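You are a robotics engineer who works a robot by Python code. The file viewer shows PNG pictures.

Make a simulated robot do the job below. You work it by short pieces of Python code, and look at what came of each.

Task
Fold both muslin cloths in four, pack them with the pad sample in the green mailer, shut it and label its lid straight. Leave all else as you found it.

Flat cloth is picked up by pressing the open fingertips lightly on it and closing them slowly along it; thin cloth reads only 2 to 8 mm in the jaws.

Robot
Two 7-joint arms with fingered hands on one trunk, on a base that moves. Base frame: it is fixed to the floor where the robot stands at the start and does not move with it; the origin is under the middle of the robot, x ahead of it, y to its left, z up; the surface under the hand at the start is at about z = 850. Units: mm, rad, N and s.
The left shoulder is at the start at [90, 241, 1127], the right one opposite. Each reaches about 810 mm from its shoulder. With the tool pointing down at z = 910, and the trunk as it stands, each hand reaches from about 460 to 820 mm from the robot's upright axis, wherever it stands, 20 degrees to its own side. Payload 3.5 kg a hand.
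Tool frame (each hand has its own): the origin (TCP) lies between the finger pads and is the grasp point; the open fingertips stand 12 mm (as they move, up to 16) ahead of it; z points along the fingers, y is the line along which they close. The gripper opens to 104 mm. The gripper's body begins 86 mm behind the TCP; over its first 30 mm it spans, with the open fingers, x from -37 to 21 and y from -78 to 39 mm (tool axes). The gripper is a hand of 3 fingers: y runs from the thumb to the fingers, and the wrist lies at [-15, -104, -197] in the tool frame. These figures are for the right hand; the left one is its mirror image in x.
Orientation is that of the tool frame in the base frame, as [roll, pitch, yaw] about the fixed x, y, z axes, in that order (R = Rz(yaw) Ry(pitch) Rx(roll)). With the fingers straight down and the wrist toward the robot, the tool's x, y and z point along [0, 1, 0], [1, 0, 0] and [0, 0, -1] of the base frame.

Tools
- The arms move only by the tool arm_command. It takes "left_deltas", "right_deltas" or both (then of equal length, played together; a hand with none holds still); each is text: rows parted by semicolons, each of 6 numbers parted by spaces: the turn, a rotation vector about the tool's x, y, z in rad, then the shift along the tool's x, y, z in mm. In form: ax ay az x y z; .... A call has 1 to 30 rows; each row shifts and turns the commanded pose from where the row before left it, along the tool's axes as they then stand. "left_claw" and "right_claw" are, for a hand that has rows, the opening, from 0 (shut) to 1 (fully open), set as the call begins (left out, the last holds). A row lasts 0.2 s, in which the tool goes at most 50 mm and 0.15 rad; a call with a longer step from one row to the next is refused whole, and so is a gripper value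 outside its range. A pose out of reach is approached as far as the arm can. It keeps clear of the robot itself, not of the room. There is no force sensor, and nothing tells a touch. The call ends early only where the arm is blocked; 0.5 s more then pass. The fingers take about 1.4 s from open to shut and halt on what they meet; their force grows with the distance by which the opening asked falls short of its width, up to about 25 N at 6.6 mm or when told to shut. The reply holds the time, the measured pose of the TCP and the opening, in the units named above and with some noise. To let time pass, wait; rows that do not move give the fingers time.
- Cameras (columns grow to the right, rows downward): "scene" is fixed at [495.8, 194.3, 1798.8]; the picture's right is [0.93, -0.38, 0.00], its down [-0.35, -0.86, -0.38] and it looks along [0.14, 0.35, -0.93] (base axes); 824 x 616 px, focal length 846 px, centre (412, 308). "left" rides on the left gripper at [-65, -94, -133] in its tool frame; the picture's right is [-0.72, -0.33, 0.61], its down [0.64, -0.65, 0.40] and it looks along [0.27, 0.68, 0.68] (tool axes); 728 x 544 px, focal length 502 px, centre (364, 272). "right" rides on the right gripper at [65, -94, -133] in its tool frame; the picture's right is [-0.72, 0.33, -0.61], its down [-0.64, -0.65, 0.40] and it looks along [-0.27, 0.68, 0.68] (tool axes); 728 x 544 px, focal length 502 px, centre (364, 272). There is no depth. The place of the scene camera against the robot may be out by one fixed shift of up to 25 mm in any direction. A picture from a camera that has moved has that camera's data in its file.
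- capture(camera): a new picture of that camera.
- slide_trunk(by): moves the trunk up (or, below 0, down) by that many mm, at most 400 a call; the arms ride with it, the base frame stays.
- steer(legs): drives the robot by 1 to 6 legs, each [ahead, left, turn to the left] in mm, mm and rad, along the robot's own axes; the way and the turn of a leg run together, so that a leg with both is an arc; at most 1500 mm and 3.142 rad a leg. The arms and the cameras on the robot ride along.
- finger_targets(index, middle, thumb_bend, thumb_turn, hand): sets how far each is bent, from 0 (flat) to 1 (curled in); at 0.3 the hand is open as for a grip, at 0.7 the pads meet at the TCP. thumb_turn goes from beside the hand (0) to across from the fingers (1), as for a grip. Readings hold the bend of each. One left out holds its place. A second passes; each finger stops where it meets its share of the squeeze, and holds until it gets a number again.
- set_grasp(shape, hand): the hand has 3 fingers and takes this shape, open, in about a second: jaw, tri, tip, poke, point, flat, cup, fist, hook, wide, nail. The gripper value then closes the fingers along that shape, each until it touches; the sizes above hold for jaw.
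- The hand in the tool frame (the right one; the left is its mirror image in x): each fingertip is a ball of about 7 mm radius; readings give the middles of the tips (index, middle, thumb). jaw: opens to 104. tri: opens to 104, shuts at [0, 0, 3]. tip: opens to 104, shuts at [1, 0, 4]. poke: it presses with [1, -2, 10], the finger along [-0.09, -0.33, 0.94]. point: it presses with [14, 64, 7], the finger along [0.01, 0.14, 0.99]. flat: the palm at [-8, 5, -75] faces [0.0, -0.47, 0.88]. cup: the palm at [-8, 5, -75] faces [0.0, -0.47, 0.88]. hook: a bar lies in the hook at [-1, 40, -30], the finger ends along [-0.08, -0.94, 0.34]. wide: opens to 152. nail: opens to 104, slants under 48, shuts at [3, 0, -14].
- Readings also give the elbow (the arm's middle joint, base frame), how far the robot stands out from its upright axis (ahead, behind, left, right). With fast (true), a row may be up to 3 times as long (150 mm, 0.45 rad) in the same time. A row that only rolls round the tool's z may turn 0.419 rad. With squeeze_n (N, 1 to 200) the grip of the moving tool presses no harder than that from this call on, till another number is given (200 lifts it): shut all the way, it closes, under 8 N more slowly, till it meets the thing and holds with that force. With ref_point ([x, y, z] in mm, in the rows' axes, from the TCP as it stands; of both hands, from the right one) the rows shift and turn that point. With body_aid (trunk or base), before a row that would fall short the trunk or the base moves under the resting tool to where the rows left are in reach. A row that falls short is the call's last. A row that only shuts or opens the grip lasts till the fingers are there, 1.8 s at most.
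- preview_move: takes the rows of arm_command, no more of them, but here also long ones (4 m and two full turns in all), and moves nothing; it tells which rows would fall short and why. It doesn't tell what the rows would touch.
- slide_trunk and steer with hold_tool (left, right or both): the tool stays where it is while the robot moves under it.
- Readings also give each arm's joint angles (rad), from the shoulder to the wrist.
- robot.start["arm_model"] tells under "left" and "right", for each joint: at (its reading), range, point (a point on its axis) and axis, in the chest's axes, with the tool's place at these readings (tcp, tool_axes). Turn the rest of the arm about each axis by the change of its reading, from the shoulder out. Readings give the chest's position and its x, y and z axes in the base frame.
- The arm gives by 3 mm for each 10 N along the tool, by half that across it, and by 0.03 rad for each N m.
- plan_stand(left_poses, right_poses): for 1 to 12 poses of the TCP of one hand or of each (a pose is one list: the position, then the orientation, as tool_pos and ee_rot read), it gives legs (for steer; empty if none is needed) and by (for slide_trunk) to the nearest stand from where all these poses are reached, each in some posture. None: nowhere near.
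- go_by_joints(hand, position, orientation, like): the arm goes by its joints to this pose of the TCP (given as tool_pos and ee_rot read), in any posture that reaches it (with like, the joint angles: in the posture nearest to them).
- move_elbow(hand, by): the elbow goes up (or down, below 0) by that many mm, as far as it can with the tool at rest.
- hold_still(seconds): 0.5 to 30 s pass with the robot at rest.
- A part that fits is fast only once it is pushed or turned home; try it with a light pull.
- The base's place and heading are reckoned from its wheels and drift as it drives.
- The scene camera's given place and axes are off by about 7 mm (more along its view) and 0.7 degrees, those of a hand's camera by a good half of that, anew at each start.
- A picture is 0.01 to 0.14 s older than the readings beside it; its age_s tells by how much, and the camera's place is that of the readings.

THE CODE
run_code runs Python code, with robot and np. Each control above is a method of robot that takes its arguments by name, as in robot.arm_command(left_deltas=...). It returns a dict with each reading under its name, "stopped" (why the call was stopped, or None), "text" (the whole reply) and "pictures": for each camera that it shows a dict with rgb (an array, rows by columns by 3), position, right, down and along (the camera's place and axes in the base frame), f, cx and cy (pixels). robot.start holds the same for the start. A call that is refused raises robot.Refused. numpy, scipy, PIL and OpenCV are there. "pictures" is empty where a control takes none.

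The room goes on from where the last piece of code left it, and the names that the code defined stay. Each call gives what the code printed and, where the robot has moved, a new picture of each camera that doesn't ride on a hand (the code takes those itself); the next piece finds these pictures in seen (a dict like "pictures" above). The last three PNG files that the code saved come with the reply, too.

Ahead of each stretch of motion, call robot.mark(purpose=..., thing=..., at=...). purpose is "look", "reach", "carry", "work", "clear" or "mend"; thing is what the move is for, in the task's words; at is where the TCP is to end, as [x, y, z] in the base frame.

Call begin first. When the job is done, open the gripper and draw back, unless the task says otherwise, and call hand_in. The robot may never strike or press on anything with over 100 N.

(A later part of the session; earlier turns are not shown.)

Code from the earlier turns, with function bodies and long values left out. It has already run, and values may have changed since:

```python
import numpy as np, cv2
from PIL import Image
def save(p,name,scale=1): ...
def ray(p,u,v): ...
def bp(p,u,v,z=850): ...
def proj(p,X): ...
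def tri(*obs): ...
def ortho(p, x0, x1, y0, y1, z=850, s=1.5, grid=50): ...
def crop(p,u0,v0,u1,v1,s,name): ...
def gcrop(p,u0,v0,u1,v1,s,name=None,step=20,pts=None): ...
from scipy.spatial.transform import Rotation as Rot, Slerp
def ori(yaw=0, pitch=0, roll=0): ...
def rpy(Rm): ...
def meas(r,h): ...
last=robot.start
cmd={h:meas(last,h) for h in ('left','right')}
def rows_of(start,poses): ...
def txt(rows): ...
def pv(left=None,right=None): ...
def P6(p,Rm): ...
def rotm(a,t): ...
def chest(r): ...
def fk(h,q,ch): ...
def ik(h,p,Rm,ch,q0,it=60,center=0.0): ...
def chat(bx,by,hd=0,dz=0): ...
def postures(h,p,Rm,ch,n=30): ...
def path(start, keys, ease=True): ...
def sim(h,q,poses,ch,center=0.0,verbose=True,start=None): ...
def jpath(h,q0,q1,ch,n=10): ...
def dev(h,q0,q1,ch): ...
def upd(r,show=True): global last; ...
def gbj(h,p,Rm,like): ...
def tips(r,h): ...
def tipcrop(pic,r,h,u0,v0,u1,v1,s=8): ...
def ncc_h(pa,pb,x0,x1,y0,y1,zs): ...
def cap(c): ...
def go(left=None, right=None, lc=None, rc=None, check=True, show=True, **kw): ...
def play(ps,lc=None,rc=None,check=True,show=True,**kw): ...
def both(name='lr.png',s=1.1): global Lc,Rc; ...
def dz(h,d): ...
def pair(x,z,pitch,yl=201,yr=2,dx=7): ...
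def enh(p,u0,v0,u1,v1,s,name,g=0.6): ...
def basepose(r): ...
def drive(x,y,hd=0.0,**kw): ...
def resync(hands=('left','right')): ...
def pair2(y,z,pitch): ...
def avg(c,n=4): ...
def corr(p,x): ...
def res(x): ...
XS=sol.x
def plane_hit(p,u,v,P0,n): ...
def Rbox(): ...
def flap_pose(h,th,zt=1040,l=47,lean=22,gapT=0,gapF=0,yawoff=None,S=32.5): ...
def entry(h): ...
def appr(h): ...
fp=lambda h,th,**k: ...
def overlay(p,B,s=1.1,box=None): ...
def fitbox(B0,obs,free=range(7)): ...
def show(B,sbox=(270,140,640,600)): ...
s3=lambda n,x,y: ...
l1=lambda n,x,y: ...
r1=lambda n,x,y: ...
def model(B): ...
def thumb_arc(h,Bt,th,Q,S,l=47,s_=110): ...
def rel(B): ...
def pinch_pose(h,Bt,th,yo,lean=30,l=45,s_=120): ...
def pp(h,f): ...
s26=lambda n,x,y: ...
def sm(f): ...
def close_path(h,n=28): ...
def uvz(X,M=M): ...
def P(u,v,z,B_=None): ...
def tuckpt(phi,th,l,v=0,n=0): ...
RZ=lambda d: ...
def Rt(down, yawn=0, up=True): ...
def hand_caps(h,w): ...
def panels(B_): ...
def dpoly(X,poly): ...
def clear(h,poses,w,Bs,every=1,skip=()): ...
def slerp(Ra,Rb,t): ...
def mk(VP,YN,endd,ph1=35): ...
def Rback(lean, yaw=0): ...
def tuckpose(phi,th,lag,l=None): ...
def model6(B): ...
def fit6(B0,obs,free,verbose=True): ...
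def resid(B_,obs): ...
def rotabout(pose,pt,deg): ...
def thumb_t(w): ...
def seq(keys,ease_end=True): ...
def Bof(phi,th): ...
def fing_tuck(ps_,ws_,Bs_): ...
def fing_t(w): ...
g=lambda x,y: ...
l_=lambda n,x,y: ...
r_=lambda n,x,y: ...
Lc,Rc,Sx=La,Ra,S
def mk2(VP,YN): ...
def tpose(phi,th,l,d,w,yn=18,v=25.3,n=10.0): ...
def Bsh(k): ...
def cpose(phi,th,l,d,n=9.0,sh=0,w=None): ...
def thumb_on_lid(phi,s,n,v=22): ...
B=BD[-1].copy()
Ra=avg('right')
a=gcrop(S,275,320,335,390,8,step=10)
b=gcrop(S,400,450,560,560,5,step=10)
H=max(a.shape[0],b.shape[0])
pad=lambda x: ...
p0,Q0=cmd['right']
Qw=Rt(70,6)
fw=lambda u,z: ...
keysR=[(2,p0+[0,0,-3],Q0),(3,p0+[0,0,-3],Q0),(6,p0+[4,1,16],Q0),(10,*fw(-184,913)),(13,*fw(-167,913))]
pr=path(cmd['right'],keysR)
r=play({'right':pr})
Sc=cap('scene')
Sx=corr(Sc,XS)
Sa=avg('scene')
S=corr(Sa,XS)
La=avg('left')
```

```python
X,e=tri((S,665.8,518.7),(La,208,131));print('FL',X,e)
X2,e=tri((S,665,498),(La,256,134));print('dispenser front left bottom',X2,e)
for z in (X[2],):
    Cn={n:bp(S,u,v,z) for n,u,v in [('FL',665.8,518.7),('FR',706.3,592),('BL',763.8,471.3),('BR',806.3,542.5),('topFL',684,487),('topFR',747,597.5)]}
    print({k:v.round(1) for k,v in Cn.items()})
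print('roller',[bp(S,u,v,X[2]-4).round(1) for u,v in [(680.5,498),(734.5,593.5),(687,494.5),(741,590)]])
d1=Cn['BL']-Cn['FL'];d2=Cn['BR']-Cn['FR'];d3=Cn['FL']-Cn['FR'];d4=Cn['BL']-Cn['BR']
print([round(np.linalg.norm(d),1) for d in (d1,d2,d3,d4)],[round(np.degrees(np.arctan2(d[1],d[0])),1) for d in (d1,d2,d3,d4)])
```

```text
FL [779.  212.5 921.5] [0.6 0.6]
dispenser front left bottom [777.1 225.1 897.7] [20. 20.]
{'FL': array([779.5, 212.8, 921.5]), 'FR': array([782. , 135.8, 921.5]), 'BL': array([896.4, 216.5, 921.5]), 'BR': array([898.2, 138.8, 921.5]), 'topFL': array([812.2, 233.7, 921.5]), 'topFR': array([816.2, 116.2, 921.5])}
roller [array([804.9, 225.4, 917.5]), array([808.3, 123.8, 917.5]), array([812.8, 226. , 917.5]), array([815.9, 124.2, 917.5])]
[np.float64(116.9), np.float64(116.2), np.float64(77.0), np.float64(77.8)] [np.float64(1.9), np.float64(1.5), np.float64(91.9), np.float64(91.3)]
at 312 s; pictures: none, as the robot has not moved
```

```python
B[0]=676;B[1]=432;B[2]=6.2;B[3]=0;B[6]=90
def Rup(yaw,down,roll=0): return ori(yaw,90-down)@RZ(180+roll)
LE=np.array([780.7,174.3,921.5]);LY=1.7;el=RZ(LY)@[1,0,0]
p0,Q0=cmd['right'];eu=model(B)['eu']
keysR=[(2,p0-9*eu+[0,0,1],Q0),(6,p0-14*eu+[0,-22,48],Rup(8,64)),(13,np.array([590,265,1010.]),Rup(4,38)),(20,LE-66*el+[0,0,34],Rup(LY,12))]
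pr=path(cmd['right'],keysR)
clear('right',pr,104,B,every=2)
pL0,QL0=cmd['left']
keysL=[(2,pL0+5*eu,QL0),(7,pL0+8*eu+[0,8,50],QL0),(13,P(-15,80,1005),QL0)]
pl=path(cmd['left'],keysL)
clear('left',pl,104,B,every=3)
sim('right',last['right_joint angles'],[pr[i] for i in (5,12,19)]+[(LE+8*el,Rup(LY,2))],chest(last),center=.05)
pv(left=pl+[pl[-1]]*8,right=pr+[(LE+8*el,Rup(LY,2))]);
```

```text
0 [-122.8   28.2  936.7] [(4, 'front', 'idx'), (8, 'tuck', 'idx'), (11, 'lid', 'mid')]
2 [-129.6   25.9  944.1] [(10, 'front', 'idx'), (15, 'lid', 'idx'), (15, 'tuck', 'idx')]
4 [-133.6   14.3  973.9] [(22, 'front', 'mid'), (25, 'lid', 'mid'), (25, 'tuck', 'mid')]
6 [-134.8   -6.9  990.1] [(30, 'front', 'mid'), (33, 'lid', 'mid'), (33, 'tuck', 'mid')]
8 [-129.4  -53.3 1000.2] [(30, 'front', 'mid'), (32, 'lid', 'mid'), (32, 'tuck', 'mid')]
10 [-118.4 -109.9 1007.3] [(29, 'lid', 'mid'), (29, 'tuck', 'mid'), (30, 'front', 'mid')]
12 [-103.5 -156.7 1010. ] [(31, 'sideR', 'mid'), (37, 'flapR', 'mid'), (37, 'lid', 'mid')]
14 [ -74.  -194.5  999.8] [(50, 'sideR', 'mid'), (60, 'flapR', 'mid'), (60, 'lid', 'mid')]
16 [ -31.6 -230.8  978.5] [(63, 'table', 'mid'), (75, 'sideR', 'mid'), (86, 'flapR', 'mid')]
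18 [   2.7 -256.4  959.7] [(42, 'table', 'mid'), (94, 'sideR', 'body'), (105, 'flapR', 'body')]
19 [  10.5 -262.3  955.5] [(38, 'table', 'mid'), (97, 'sideR', 'body'), (108, 'flapR', 'body')]
0 [  9.6  45.1 916. ] [(-8, 'back', 'idx'), (-7, 'lid', 'idx'), (2, 'flapL', 'th')]
3 [ 14.2  47.1 929.8] [(1, 'back', 'idx'), (2, 'lid', 'idx'), (6, 'flapL', 'th')]
6 [ 16.1  53.1 966. ] [(30, 'back', 'idx'), (30, 'lid', 'idx'), (32, 'flapL', 'th')]
9 [  1.5  67.6 990.5] [(52, 'back', 'idx'), (52, 'lid', 'idx'), (54, 'sideL', 'th')]
12 [ -15.   80. 1005.] [(67, 'lid', 'idx'), (69, 'back', 'idx'), (70, 'sideL', 'th')]
   [541. 424. 984.] [ 1.97  0.07 -1.62  1.22  1.94 -1.71 -2.11] e=0.000 elbow [ 409.  196. 1192.] wrist [ 547.  440. 1207.]
   [ 590.  265. 1010.] [ 2.04  0.64 -1.65  1.81  1.57 -1.48 -2.04] e=0.000 elbow [ 362.   29. 1199.] wrist [ 498.  274. 1214.]
   [715. 172. 956.] [ 1.75  0.81 -1.67  1.67  0.95 -1.03 -2.1 ] e=0.000 elbow [ 342.  -10. 1127.] wrist [ 543.  182. 1099.]
   [789. 175. 922.] [ 1.6   0.64 -1.64  1.33  0.72 -0.77 -2.08] e=0.000 elbow [ 368.   30. 1088.] wrist [ 595.  184. 1033.]
every row is in reach
left fingertips at the last pose, as now bent (base frame): [[654.0, 450.0, 1002.0], [672.0, 453.0, 1004.0], [644.0, 564.0, 1003.0]]
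right fingertips at the last pose, as now bent (base frame): [[791.0, 167.0, 869.0], [790.0, 184.0, 865.0], [791.0, 173.0, 983.0]]
at 315 s; pictures: scene
```

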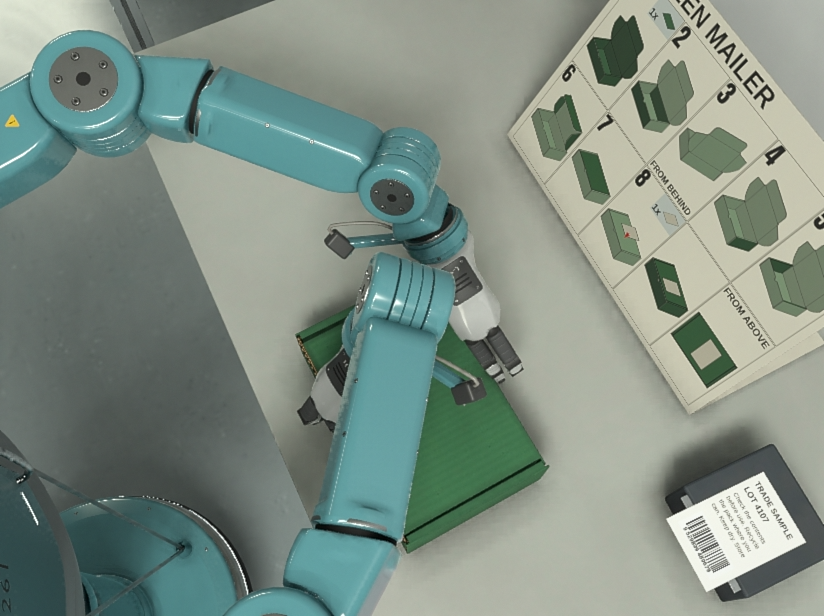

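```python
keysL=[(3,pL0+12*eu,QL0),(8,pL0+15*eu+[0,8,50],QL0),(14,P(-15,80,1005),QL0)]
pl=path(cmd['left'],keysL)
robot.mark(purpose='reach',thing='label on the dispenser',at=[round(float(x)) for x in LE+8*el])
r=play({'left':pl,'right':pr})
both('lr.png');Sc=cap('scene'); Sx=corr(Sc,XS);gcrop(Sx,270,260,570,570,3,'a.png')
```

```text
t 319.3 stopped None base [23.6, 429.0, 0.003] chest [95.0, 428.5, 1132.5]
left [ 651.2  509.8 1004.3] err [-1.2 -0.1 -0.7] rot err [ 0.  -0.  -0.1] w 98.8 q [ 2.09  0.45 -1.88  1.24  2.22 -0.9  -0.88] elb [385.3, 778.6, 1207.8]
right [713.2 171.3 958.1] err [-1.5 -1.   2.6] rot err [-0.1 -0.  -0.2] w 97.8 q [ 1.92  0.79 -1.87  1.69  1.01 -0.95 -2.03] elb [341.5, -8.5, 1157.1]
at 320 s; pictures: scene, lr.png, a.png
```

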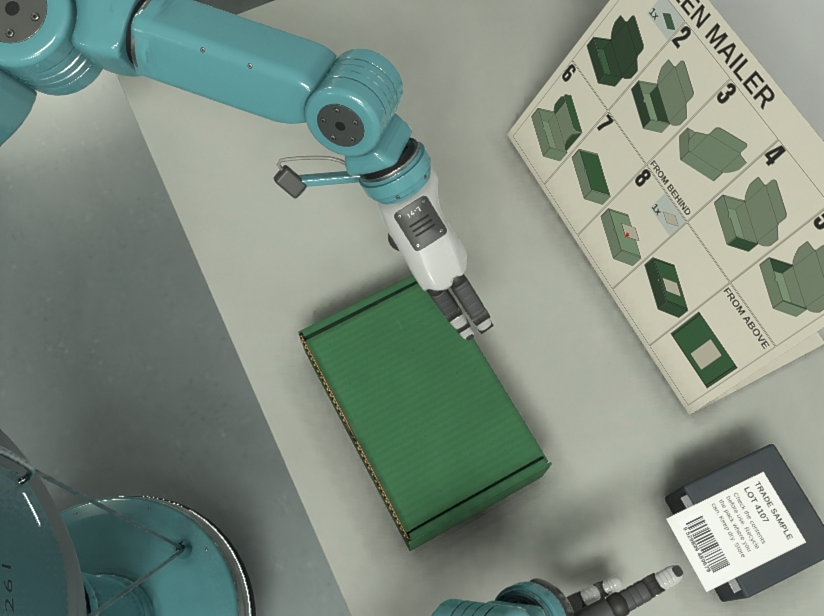

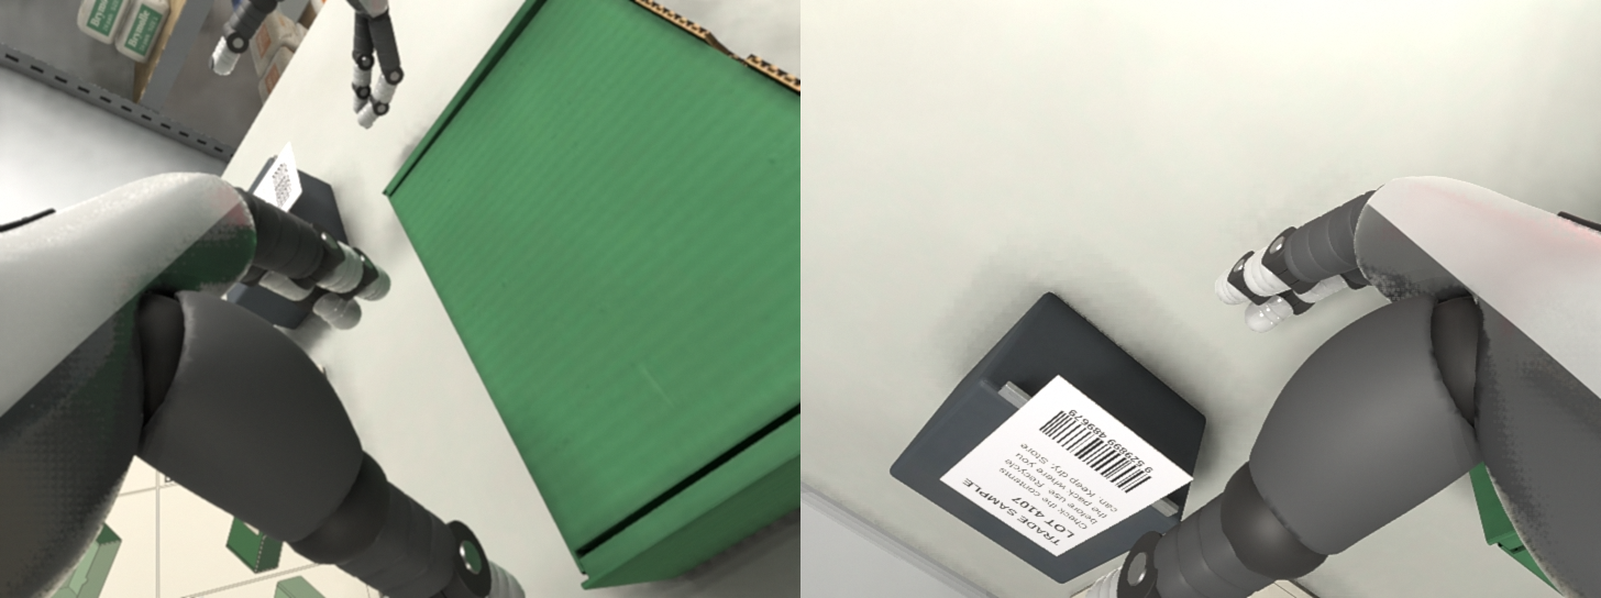

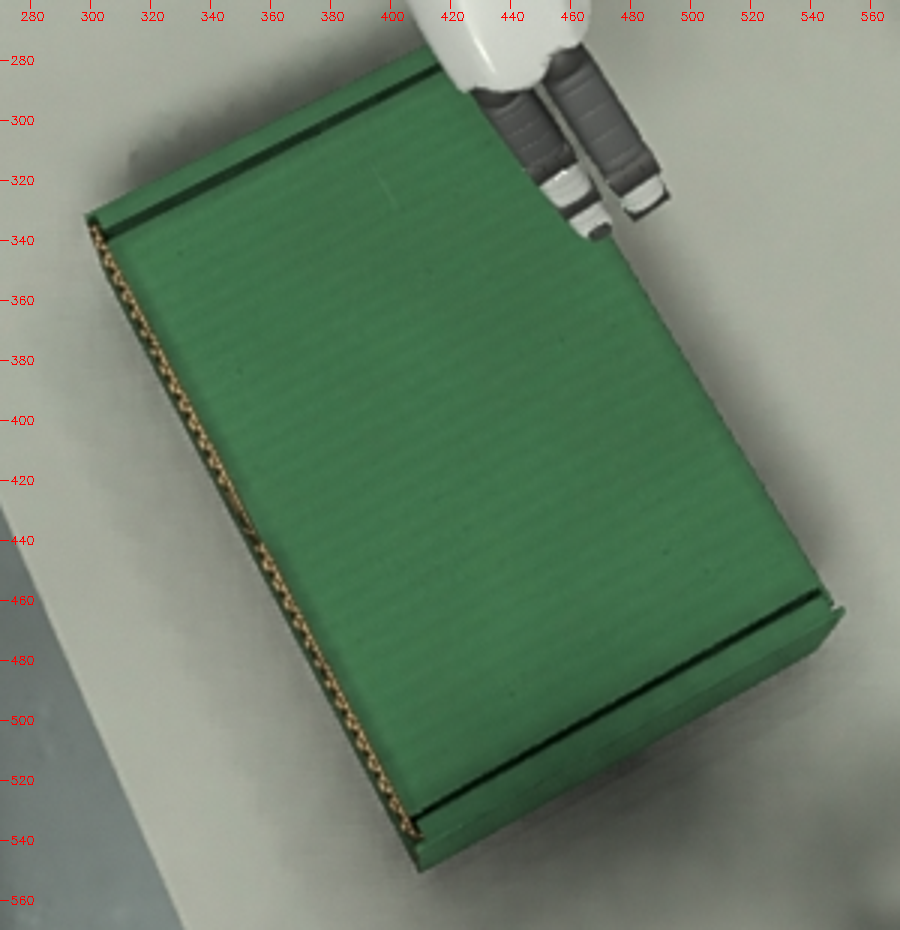

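```python
S=Sx;La=Lc;Ra=Rc
g3=lambda x,y:(270+x/3,260+y/3)
obsS=[(S,n,*g3(x,y)) for n,x,y in [('BRt',845,609),('BRb',817,652),('FRb',420,872),('FLt',86,215),('hR',818,588),('lidR',411,818),('lidL',106,243)]]
obsL=[l_('BRt',383,192),l_('hR',391,198),l_('hL',578,552),l_(('hL','lidL'),797,405),l_(('hR','lidR'),545,3),l_(('FLt','FRt'),648,3),l_(('FLt','FRt'),797,81),l_('BLt',587,588)]
B0=np.r_[B,0,0]
b=fit6(B0,obsS,[0,1,2,3]);resid(b,obsS+obsL)
bl=fit6(B0,obsL,[0,1,2]);resid(bl,obsL)
b3=fit6(B0,obsS+obsL,[0,1,2,3]);resid(b3,obsS+obsL)
sc={'FL':(665.8,518.7),'FR':(706.3,592),'BL':(763.8,471.3),'BR':(806.3,542.5)}
rc_={'FL':(1192,477),'FR':(1058,376),'BL':(1054,556),'BR':(940,481)}
for k in sc:
    u,v=(rc_[k][0]-800)/1.1,rc_[k][1]/1.1
    print(k,tri((S,*sc[k]),(Ra,u,v)),bp(Ra,u,v,921.5).round(1))
```

```text
B [680.8 432.9   6.3  -1.8  90.   90.   90.    0.    0.    0. ] rms 0.87
scene BRt 1.1 | scene BRb 2.5 | scene FRb 1.0 | scene FLt 1.0 | scene hR 2.1 | scene lidR 1.7 | scene lidL 1.5 | left BRt 2.5 | left hR 4.0 | left hL 4.2 | left ('hL', 'lidL') 2.0 | left ('hR', 'lidR') 1.3 | left ('FLt', 'FRt') -0.1 | left ('FLt', 'FRt') 0.1 | left BLt 3.0 | 
B [678.6 436.    6.1   0.   90.   90.   90.    0.    0.    0. ] rms 1.14
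left BRt 0.6 | left hR 1.8 | left hL 2.4 | left ('hL', 'lidL') -0.7 | left ('hR', 'lidR') 2.8 | left ('FLt', 'FRt') -2.0 | left ('FLt', 'FRt') -1.5 | left BLt 0.4 | 
B [679.9 433.9   6.5  -2.4  90.   90.   90.    0.    0.    0. ] rms 1.17
scene BRt 1.8 | scene BRb 3.3 | scene FRb 1.2 | scene FLt 2.0 | scene hR 2.2 | scene lidR 1.4 | scene lidL 0.5 | left BRt 1.9 | left hR 3.5 | left hL 2.9 | left ('hL', 'lidL') 1.0 | left ('hR', 'lidR') -0.2 | left ('FLt', 'FRt') -0.7 | left ('FLt', 'FRt') -0.7 | left BLt 1.8 | 
FL (array([777.1, 214.2, 923.9]), array([2.2, 2.2])) [777.9 217.2 921.5]
FR (array([779.8, 138.9, 924. ]), array([3.2, 3.2])) [780.8 142.3 921.5]
BL (array([894.5, 218. , 923.5]), array([1.7, 1.7])) [896.8 220.8 921.5]
BR (array([896.2, 142. , 923.8]), array([3.2, 3.2])) [898.7 145.5 921.5]
at 320 s; pictures: none, as the robot has not moved
```

```python
B[:4]=[680,433.5,6.3,-1.5]
LE=np.array([780.0,177.0,922.0]);Qg=Rup(LY,2)
keysR=[(5,LE-24*el+[0,0,4],Rup(LY,4)),(9,LE+8.5*el+[0,0,-1],Qg)]
pr=path(cmd['right'],keysR)
clear('right',pr,[max(30,104-74*.2*(i+1)) for i in range(9)],B,every=2)
r=play({'right':pr},rc=.29)
both('lr.png');print(tips(last,'right').round(1))
```

```text
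0 [  10.5 -263.4  951.6] [(40, 'table', 'idx'), (97, 'sideR', 'body'), (108, 'flapR', 'body')]
2 [  28.  -263.4  937. ] [(34, 'table', 'idx'), (93, 'sideR', 'body'), (104, 'flapR', 'body')]
4 [  47.3 -264.   926. ] [(26, 'table', 'idx'), (91, 'sideR', 'body'), (102, 'flapR', 'body')]
6 [  66.8 -265.5  922.6] [(22, 'table', 'mid'), (91, 'sideR', 'body'), (99, 'back', 'body')]
8 [  79.7 -266.6  921. ] [(20, 'table', 'idx'), (92, 'sideR', 'body'), (96, 'back', 'body')]
t 324.6 stopped None base [23.6, 429.0, 0.003] chest [91.8, 428.8, 1137.8]
left [ 651.3  509.9 1004.2] err [-1.1 -0.  -0.8] rot err [ 0.  -0.  -0.1] w 98.8 q [ 2.07  0.45 -1.89  1.24  2.22 -0.9  -0.89] elb [385.4, 775.3, 1212.6]
right [787.7 174.6 922. ] err [-0.8 -2.7  1. ] rot err [-0.3 -0.  -0.2] w 29.5 q [ 1.74  0.62 -1.87  1.33  0.76 -0.7  -1.94] elb [375.0, 31.4, 1118.4]
[[790.5 169.1 900.7]
 [790.4 185.9 900. ]
 [791.2 174.6 944.9]]
at 325 s; pictures: scene, lr.png
```

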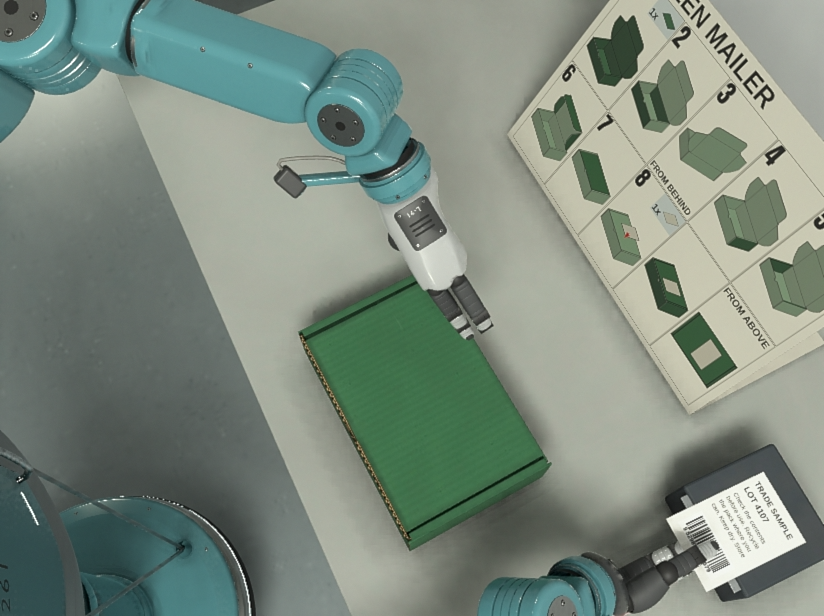

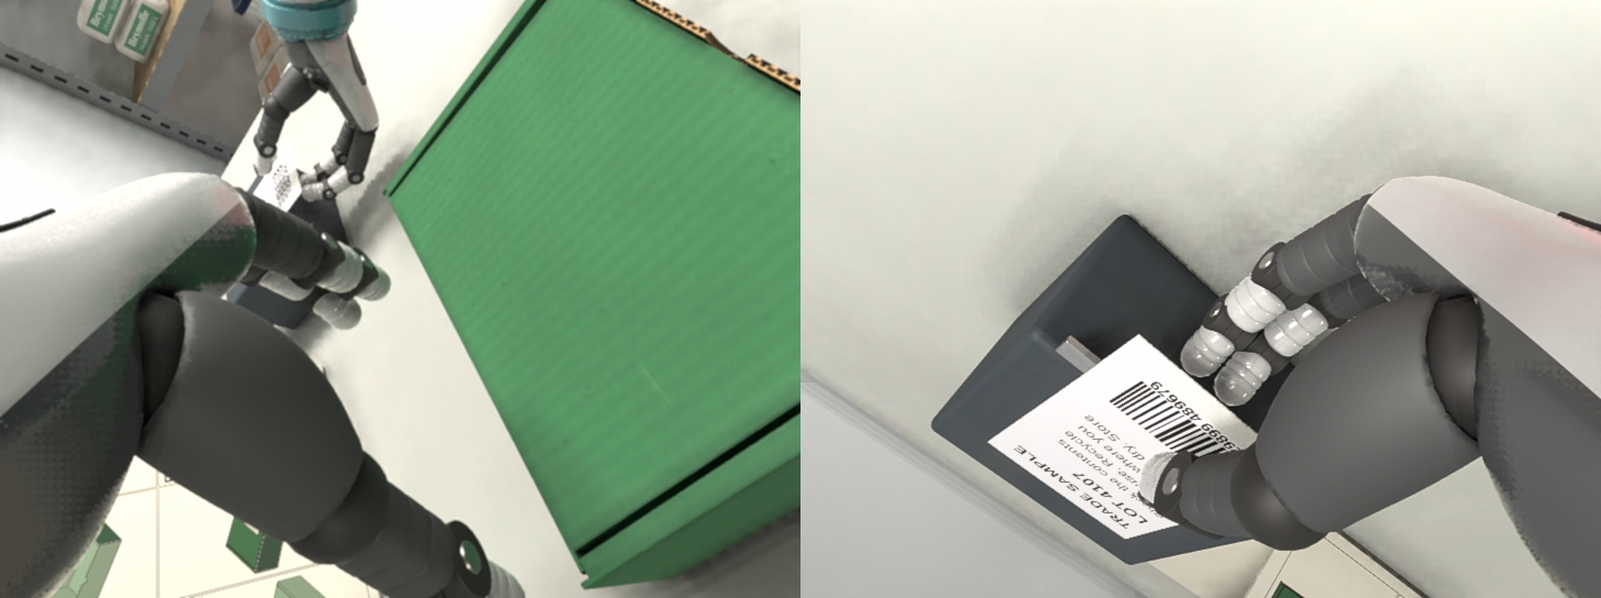

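```python
rc2={'FR':(1140,335),'BL':(1098,538),'BR':(988,441)}
f_=lambda t:((t[0]-800)/1.1,t[1]/1.1)
for k in rc2: print(k,tri((Ra,*f_(rc_[k])),(Rc,*f_(rc2[k]))),bp(Rc,*f_(rc2[k]),922.5).round(1))
print(bp(Rc,*f_((1255,434)),922.5).round(1))
gcrop(Lc,210,60,370,220,6,'a.png',step=10,pts=list(tips(last,'right'))+[np.array([779.5,212.8,921.5]),np.array([782,135.8,921.5])])
```

```text
FR (array([770.5, 140.3, 929.8]), array([0.7, 0.7])) [778.  143.1 922.5]
BL (array([883.2, 210.4, 931.1]), array([4.7, 4.7])) [909.8 217.3 922.5]
BR (array([905.6, 146.9, 917.7]), array([0.3, 0.3])) [894.1 145.3 922.5]
[777.5 190.8 922.5]
at 325 s; pictures: a.png
```

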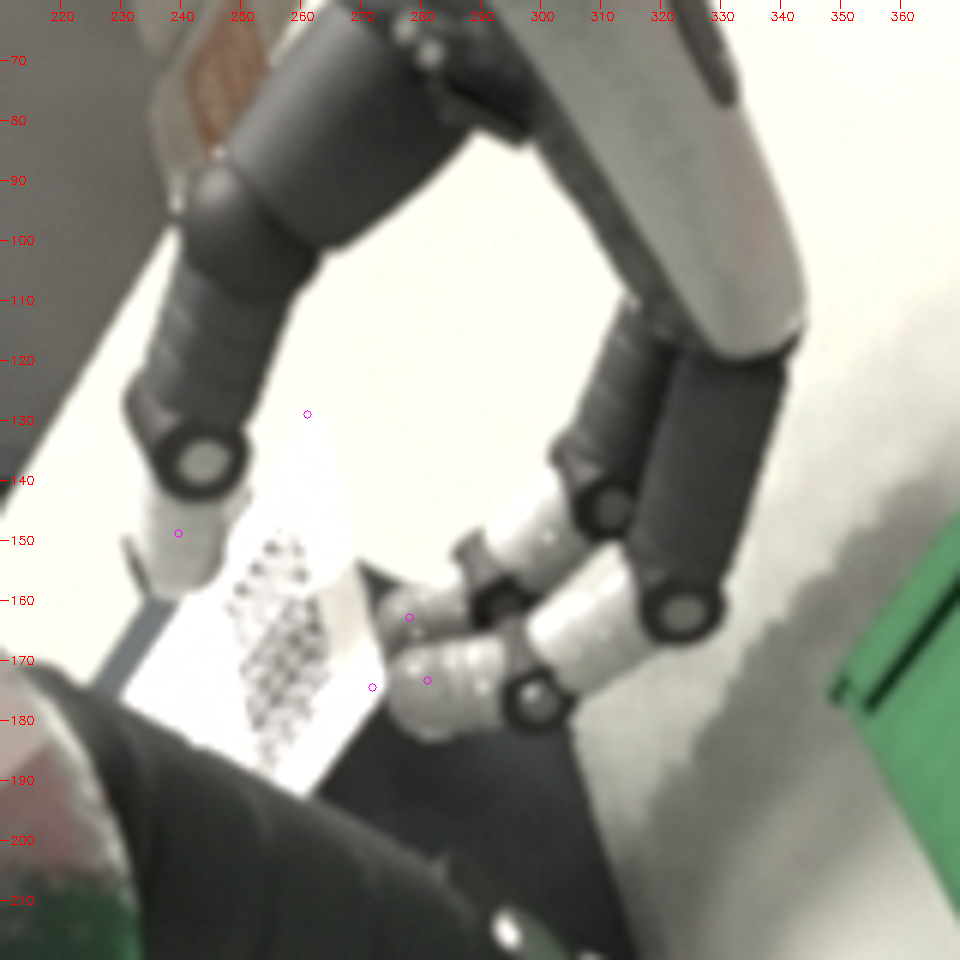

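```python
r=play({'right':[cmd['right']]},rc=0,squeeze_n=16)
print(r['right_fingertips'])
p0,Q0=cmd['right']
robot.mark(purpose='work',thing='label: peel it off the dispenser',at=[round(float(x)) for x in p0+[3,0,24]])
r=go(right=[(5,p0+3*el+[0,0,24],Rup(LY,16))])
both('lr.png');gcrop(Lc,200,40,370,230,5,'a.png',step=10);print(r['right_fingertips'])
```

```text
t 326.1 stopped None base [23.6, 429.0, 0.003] chest [91.9, 428.8, 1137.8]
left [ 651.4  510.  1004.1] err [-1.   0.1 -0.9] rot err [ 0.  -0.  -0.1] w 98.8 q [ 2.07  0.45 -1.89  1.24  2.22 -0.9  -0.89] elb [385.4, 775.3, 1212.6]
right [787.5 174.6 921.9] err [-1.  -2.7  0.9] rot err [-0.3  0.  -0.1] w 0.2 q [ 1.74  0.62 -1.87  1.33  0.76 -0.7  -1.94] elb [375.4, 33.2, 1119.1]
[[6.0, 3.1, 3.8], [-10.4, 3.8, 3.6], [-0.2, -9.5, 2.3]]
t 327.6 stopped None base [23.6, 429.0, 0.003] chest [93.5, 427.9, 1135.0]
left [ 651.1  509.9 1004.5] err [-1.3 -0.  -0.5] rot err [ 0.  -0.  -0.1] w 98.8 q [ 2.08  0.45 -1.88  1.24  2.22 -0.9  -0.88] elb [386.1, 777.0, 1210.6]
right [790.8 175.3 948.3] err [-0.7 -2.   3.3] rot err [-0.2 -0.2 -0.3] w 0.2 q [ 1.87  0.53 -1.89  1.16  1.32 -0.85 -2.37] elb [383.8, 57.1, 1152.0]
[[7.5, 2.2, 4.6], [-10.9, 2.7, 4.5], [-0.1, -7.3, 3.3]]
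at 328 s; pictures: scene, lr.png, a.png
```

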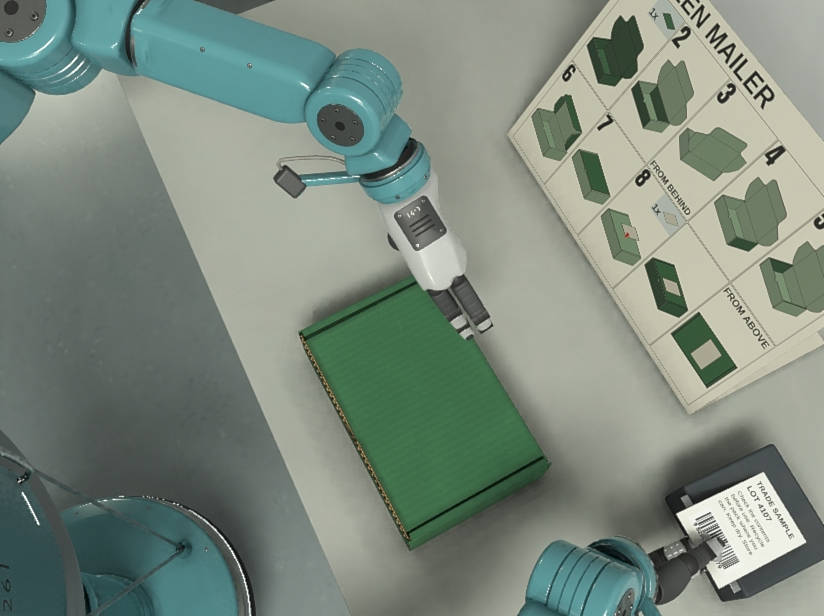

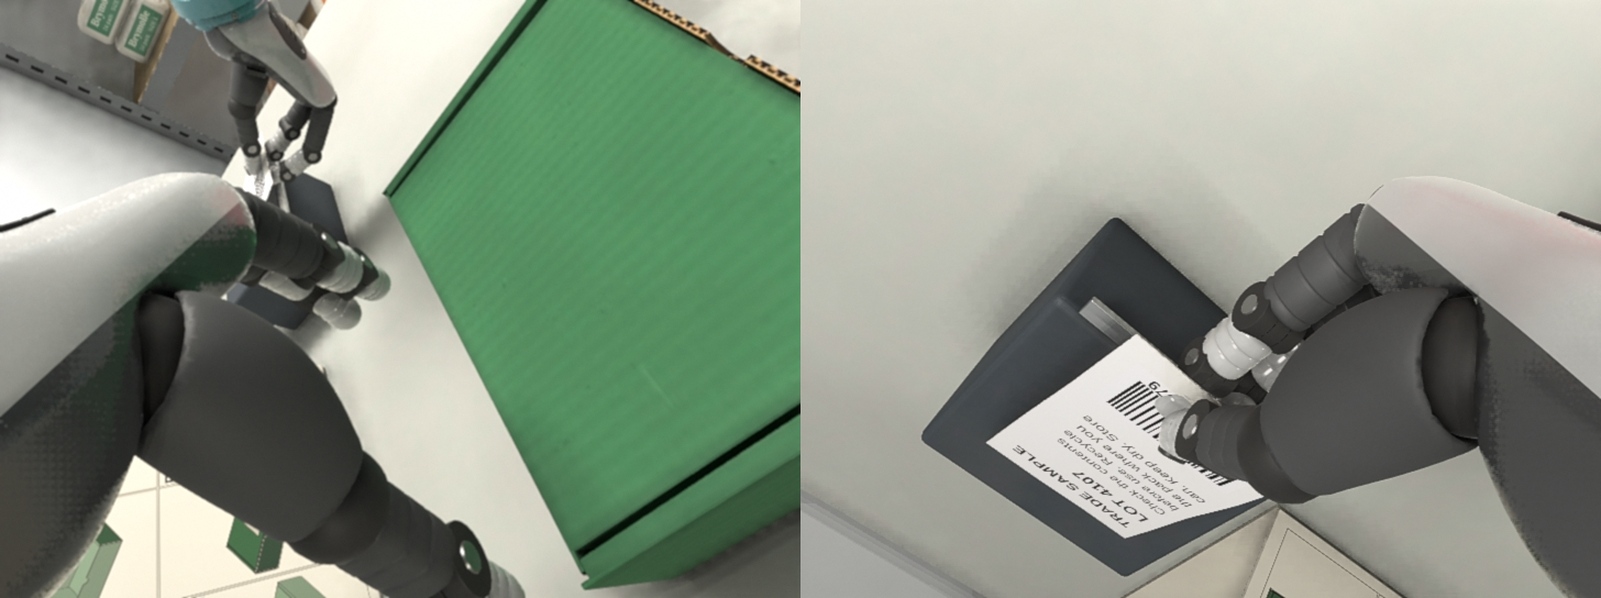

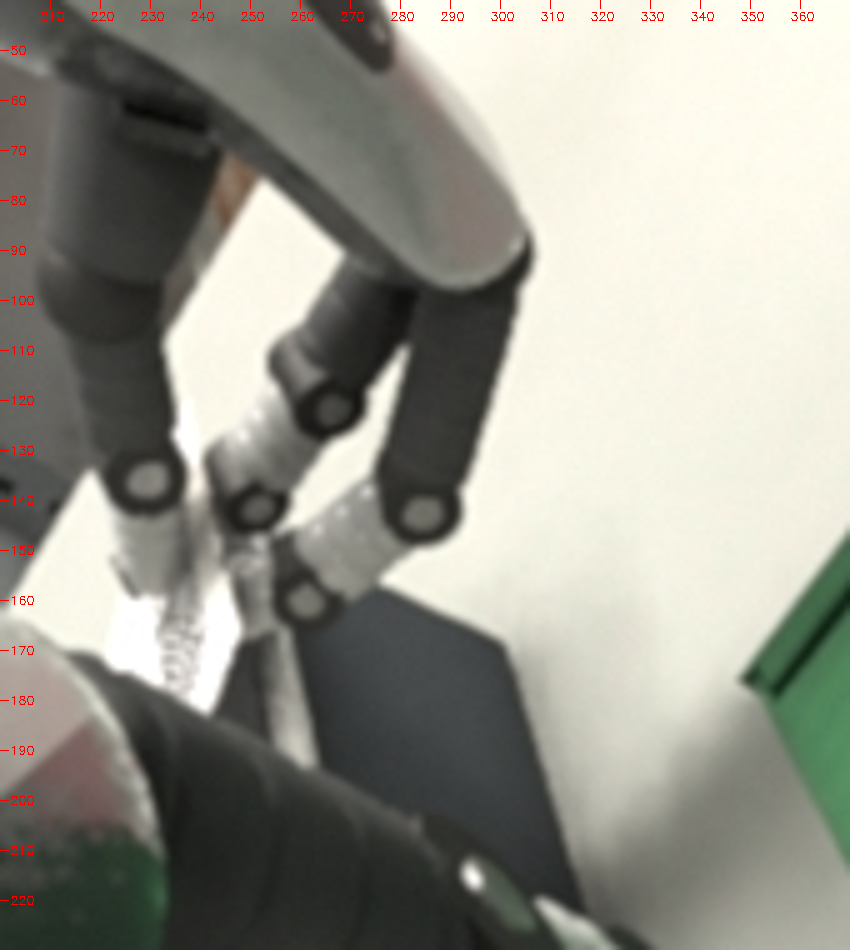

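```python
M1=model(B);eu=M1['eu'];ev=M1['ev']
p0,Q0=cmd['right']
AL=20
Qp=Rup(B[2],AL+2)
far=np.array([-2.0,-1-0.035*108,108.0])   # label's far edge centre in the tool frame
pp=P(-23,0,926)-Qp@far
print(pp,uvz(pp,M1))
keysR=[(4,p0+[-8,2,34],Rup(LY,18)),(10,np.array([665,270,1000.]),Rup(4,21)),(17,pp+[0,0,22],Qp)]
pr=path(cmd['right'],keysR)
clear('right',pr,1,B,every=3)
pL0,QL0=cmd['left']
pl=path(cmd['left'],[(8,P(-25,50,992),QL0)])
robot.mark(purpose='carry',thing='label to the mailer lid',at=[round(float(x)) for x in pp])
r=play({'right':pr,'left':pl},lc=0.02)
both('lr.png');Sc=cap('scene'); Sx=corr(Sc,XS);gcrop(Sx,270,260,570,570,3,'a.png');print(r['right_fingertips'],r['left_fingertips'])
```

```text
[556.05 417.8  962.03] [-124.9   -2.   962. ]
0 [  81.8 -266.5  950.8] [(66, 'table', 'idx'), (102, 'sideR', 'body'), (103, 'back', 'body')]
3 [  75. -264.  979.] [(96, 'table', 'idx'), (112, 'back', 'mid'), (112, 'sideR', 'mid')]
6 [  30.1 -226.   993.3] [(83, 'sideR', 'mid'), (85, 'back', 'mid'), (93, 'flapR', 'mid')]
9 [ -32.9 -160.9 1000. ] [(47, 'sideR', 'mid'), (53, 'flapR', 'mid'), (53, 'lid', 'mid')]
12 [-82.3 -82.7 994. ] [(43, 'lid', 'idx'), (47, 'flapR', 'idx'), (47, 'front', 'idx')]
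15 [-119.8  -11.8  985.2] [(32, 'front', 'mid'), (36, 'lid', 'mid'), (36, 'tuck', 'mid')]
16 [-124.9   -2.   984. ] [(31, 'front', 'mid'), (36, 'lid', 'idx'), (36, 'tuck', 'idx')]
t 331.5 stopped None base [23.6, 429.0, 0.003] chest [93.1, 428.6, 1136.7]
left [649.5 480.7 991.5] err [-0.2  0.2 -0.5] rot err [ 0.  -0.  -0.1] w 1.9 q [ 2.05  0.39 -1.89  1.24  2.19 -0.85 -0.83] elb [393.1, 757.9, 1205.7]
right [555.2 415.6 986.4] err [-0.8 -2.2  2.4] rot err [ 0.  -0.2 -0.3] w 0.2 q [ 2.08  0.24 -1.8   1.94  1.25 -1.34 -1.48] elb [399.4, 145.4, 1217.0]
[[3.7, -1.0, 2.9], [-12.3, 4.2, 5.0], [-3.2, -6.6, 2.8]] [[-6.5, 7.7, 3.3], [10.8, 6.4, 3.9], [0.0, -9.1, 3.1]]
at 332 s; pictures: scene, lr.png, a.png
```

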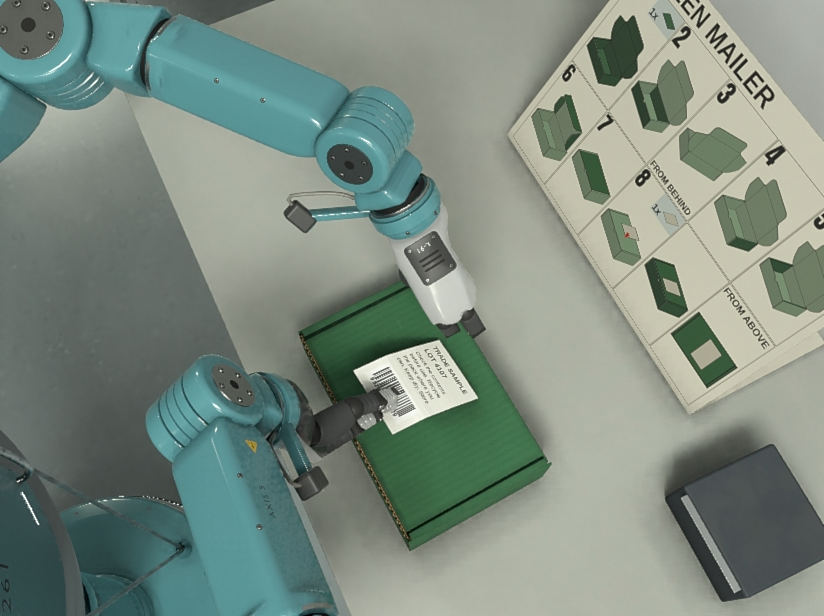

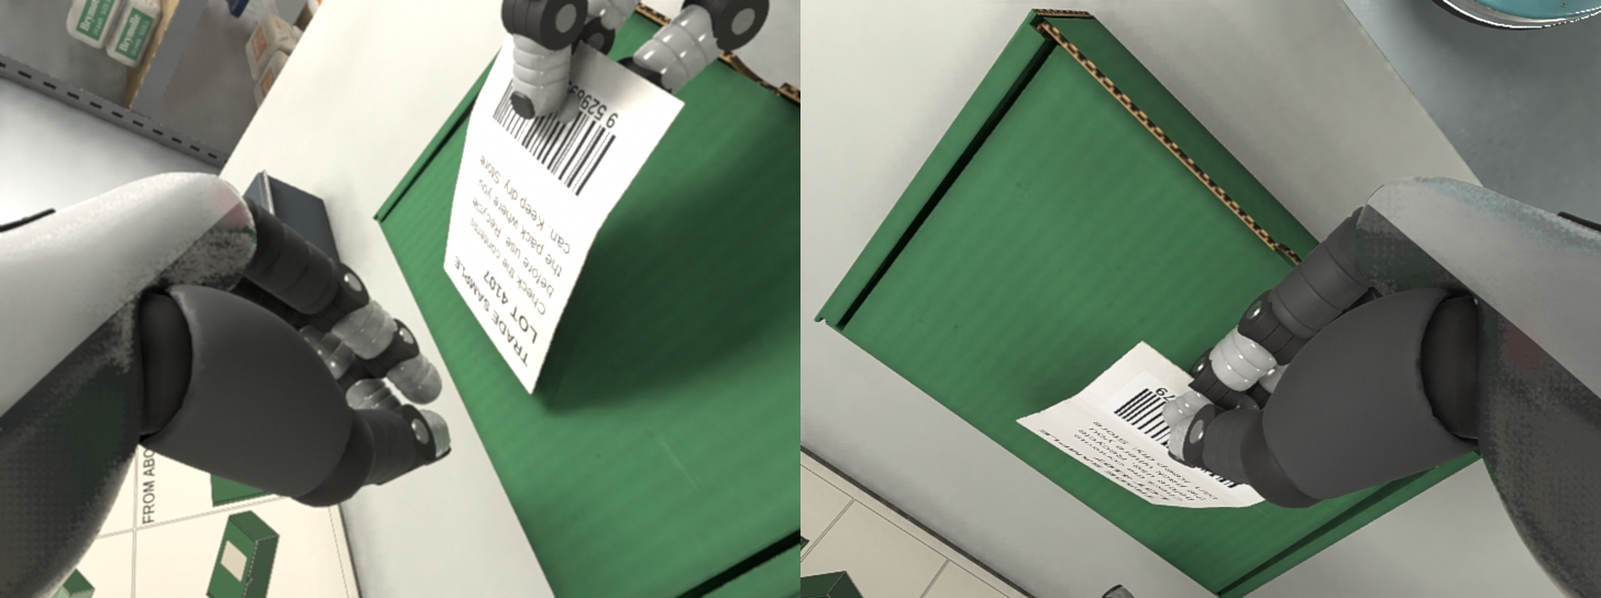

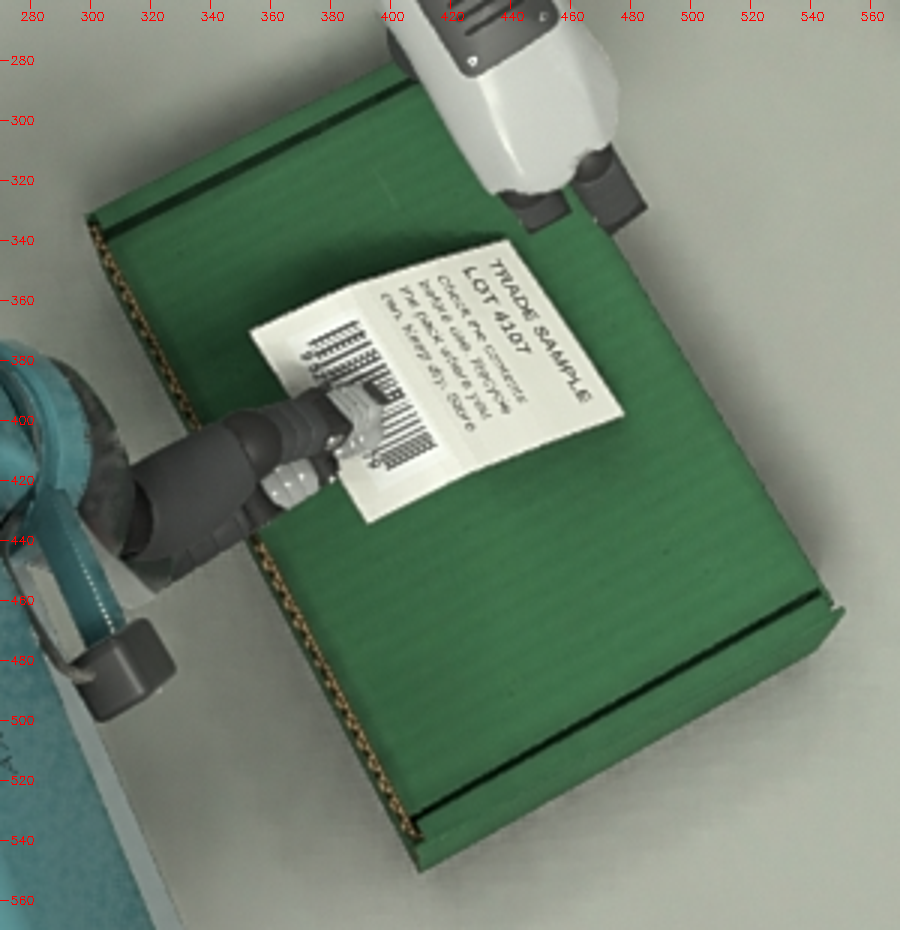

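```python
S=Sx;La=Lc;Ra=Rc;M1=model(B)
fl=lambda x,y:(La,x/1.1,y/1.1);fr=lambda x,y:(Ra,(x-800)/1.1,y/1.1);fs=lambda x,y:(S,*g3(x,y))
Cs={}
for k,o in {'BL':[fl(530,394),fs(511,240)],'BR':[fl(444,268),fs(625,414)],'FL':[fl(685,103),fs(249,331)],'FR':[fr(1143,342),fs(368,524)],'BR2':[fr(1016,420),fs(625,414)],'BR3':[fr(1016,420),fl(444,268)],'hR':[fl(383,225),fs(818,588)],'hR2':[fr(840,329),fs(818,588)]}.items():
    X,e=tri(*o);Cs[k]=X;print(k,uvz(X,M1),e)
d=Cs['BL']-Cs['BR'];print('far edge heading',np.degrees(np.arctan2(d[1],d[0]))-90-B[2],np.linalg.norm(d))
for z in (930,):
    a_,b_=bp(S,*g3(511,240),z),bp(S,*g3(625,414),z);d=a_-b_;print(np.degrees(np.arctan2(d[1],d[0]))-90,np.linalg.norm(d))
a_,b_=bp(S,*g3(249,331),992),bp(S,*g3(368,524),992);d=a_-b_;print('near edge',np.degrees(np.arctan2(d[1],d[0]))-90,np.linalg.norm(d))
a_,b_=bp(S,*g3(612,240),926),bp(S,*g3(822,582),926);d=a_-b_;print('hinge',np.degrees(np.arctan2(d[1],d[0]))-90)
a_,b_=bp(S,*g3(94,228),926),bp(S,*g3(414,832),926);d=a_-b_;print('front wall',np.degrees(np.arctan2(d[1],d[0]))-90)
gcrop(La,380,200,560,400,5,'a.png',step=10)
```

```text
BL [-34.4  41.4 934.1] [0.9 0.9]
BR [-31.4 -34.7 938.2] [0.2 0.2]
FL [-136.4   39.8  985.3] [0.4 0.4]
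FR [-133.   -33.6  984.7] [2.9 2.9]
BR2 [-29.8 -32.  932.4] [1.3 1.3]
BR3 [-33.8 -32.2 939.1] [1.7 1.7]
hR [  -0.7 -116.7  921.9] [0.1 0.1]
hR2 [   1.1 -115.1  917.1] [1.1 1.1]
far edge heading 2.2344863567130746 76.2534589379393
8.7356390824051 75.87603535481443
near edge 9.192561344775257 76.02006878361392
hinge 6.42395456340401
front wall 6.282658761748209
at 332 s; pictures: a.png
```

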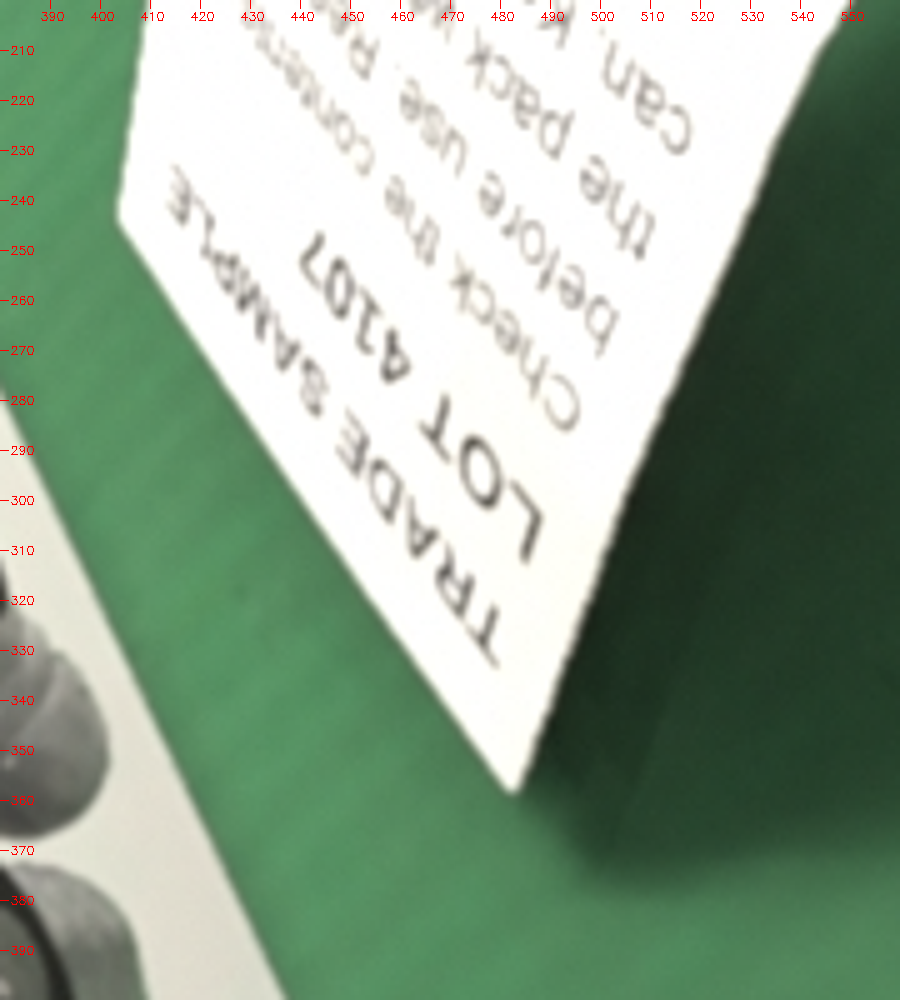

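```python
p0,Q0=cmd['right']
Qn=Rot.from_rotvec(-Q0[:,1]*np.radians(-2.6)).as_matrix()@Q0
print(np.degrees(np.arctan2(Qn[1,2],Qn[0,2])),np.degrees(np.arctan2(Q0[1,2],Q0[0,2])))
robot.mark(purpose='carry',thing='label: square it over the lid',at=[round(float(x)) for x in p0+9.5*eu+[0,0,-8]])
r=go(right=[(4,p0+9.5*eu+1*ev+[0,0,-8],Qn)])
both('lr.png');Sc=avg('scene'); Sx=corr(Sc,XS);gcrop(Sx,330,310,510,460,6,'a.png',step=10);print(r['right_fingertips'])
```

```text
3.496123676802032 6.300000000000008
t 332.8 stopped None base [23.6, 429.0, 0.003] chest [94.7, 428.6, 1133.0]
left [649.6 480.8 991.5] err [-0.1  0.3 -0.5] rot err [ 0.  -0.  -0.1] w 2.3 q [ 2.06  0.39 -1.89  1.24  2.19 -0.85 -0.82] elb [395.2, 757.0, 1204.7]
right [565.  419.3 977.5] err [-0.4 -0.5  1.5] rot err [ 0.1 -0.2 -0.1] w 0.2 q [ 2.08  0.2  -1.83  1.88  1.25 -1.33 -1.46] elb [399.9, 154.3, 1214.5]
[[6.3, 0.3, 2.9], [-12.0, 5.0, 5.3], [-3.6, -3.8, 2.4]]
at 333 s; pictures: scene, lr.png, a.png
```

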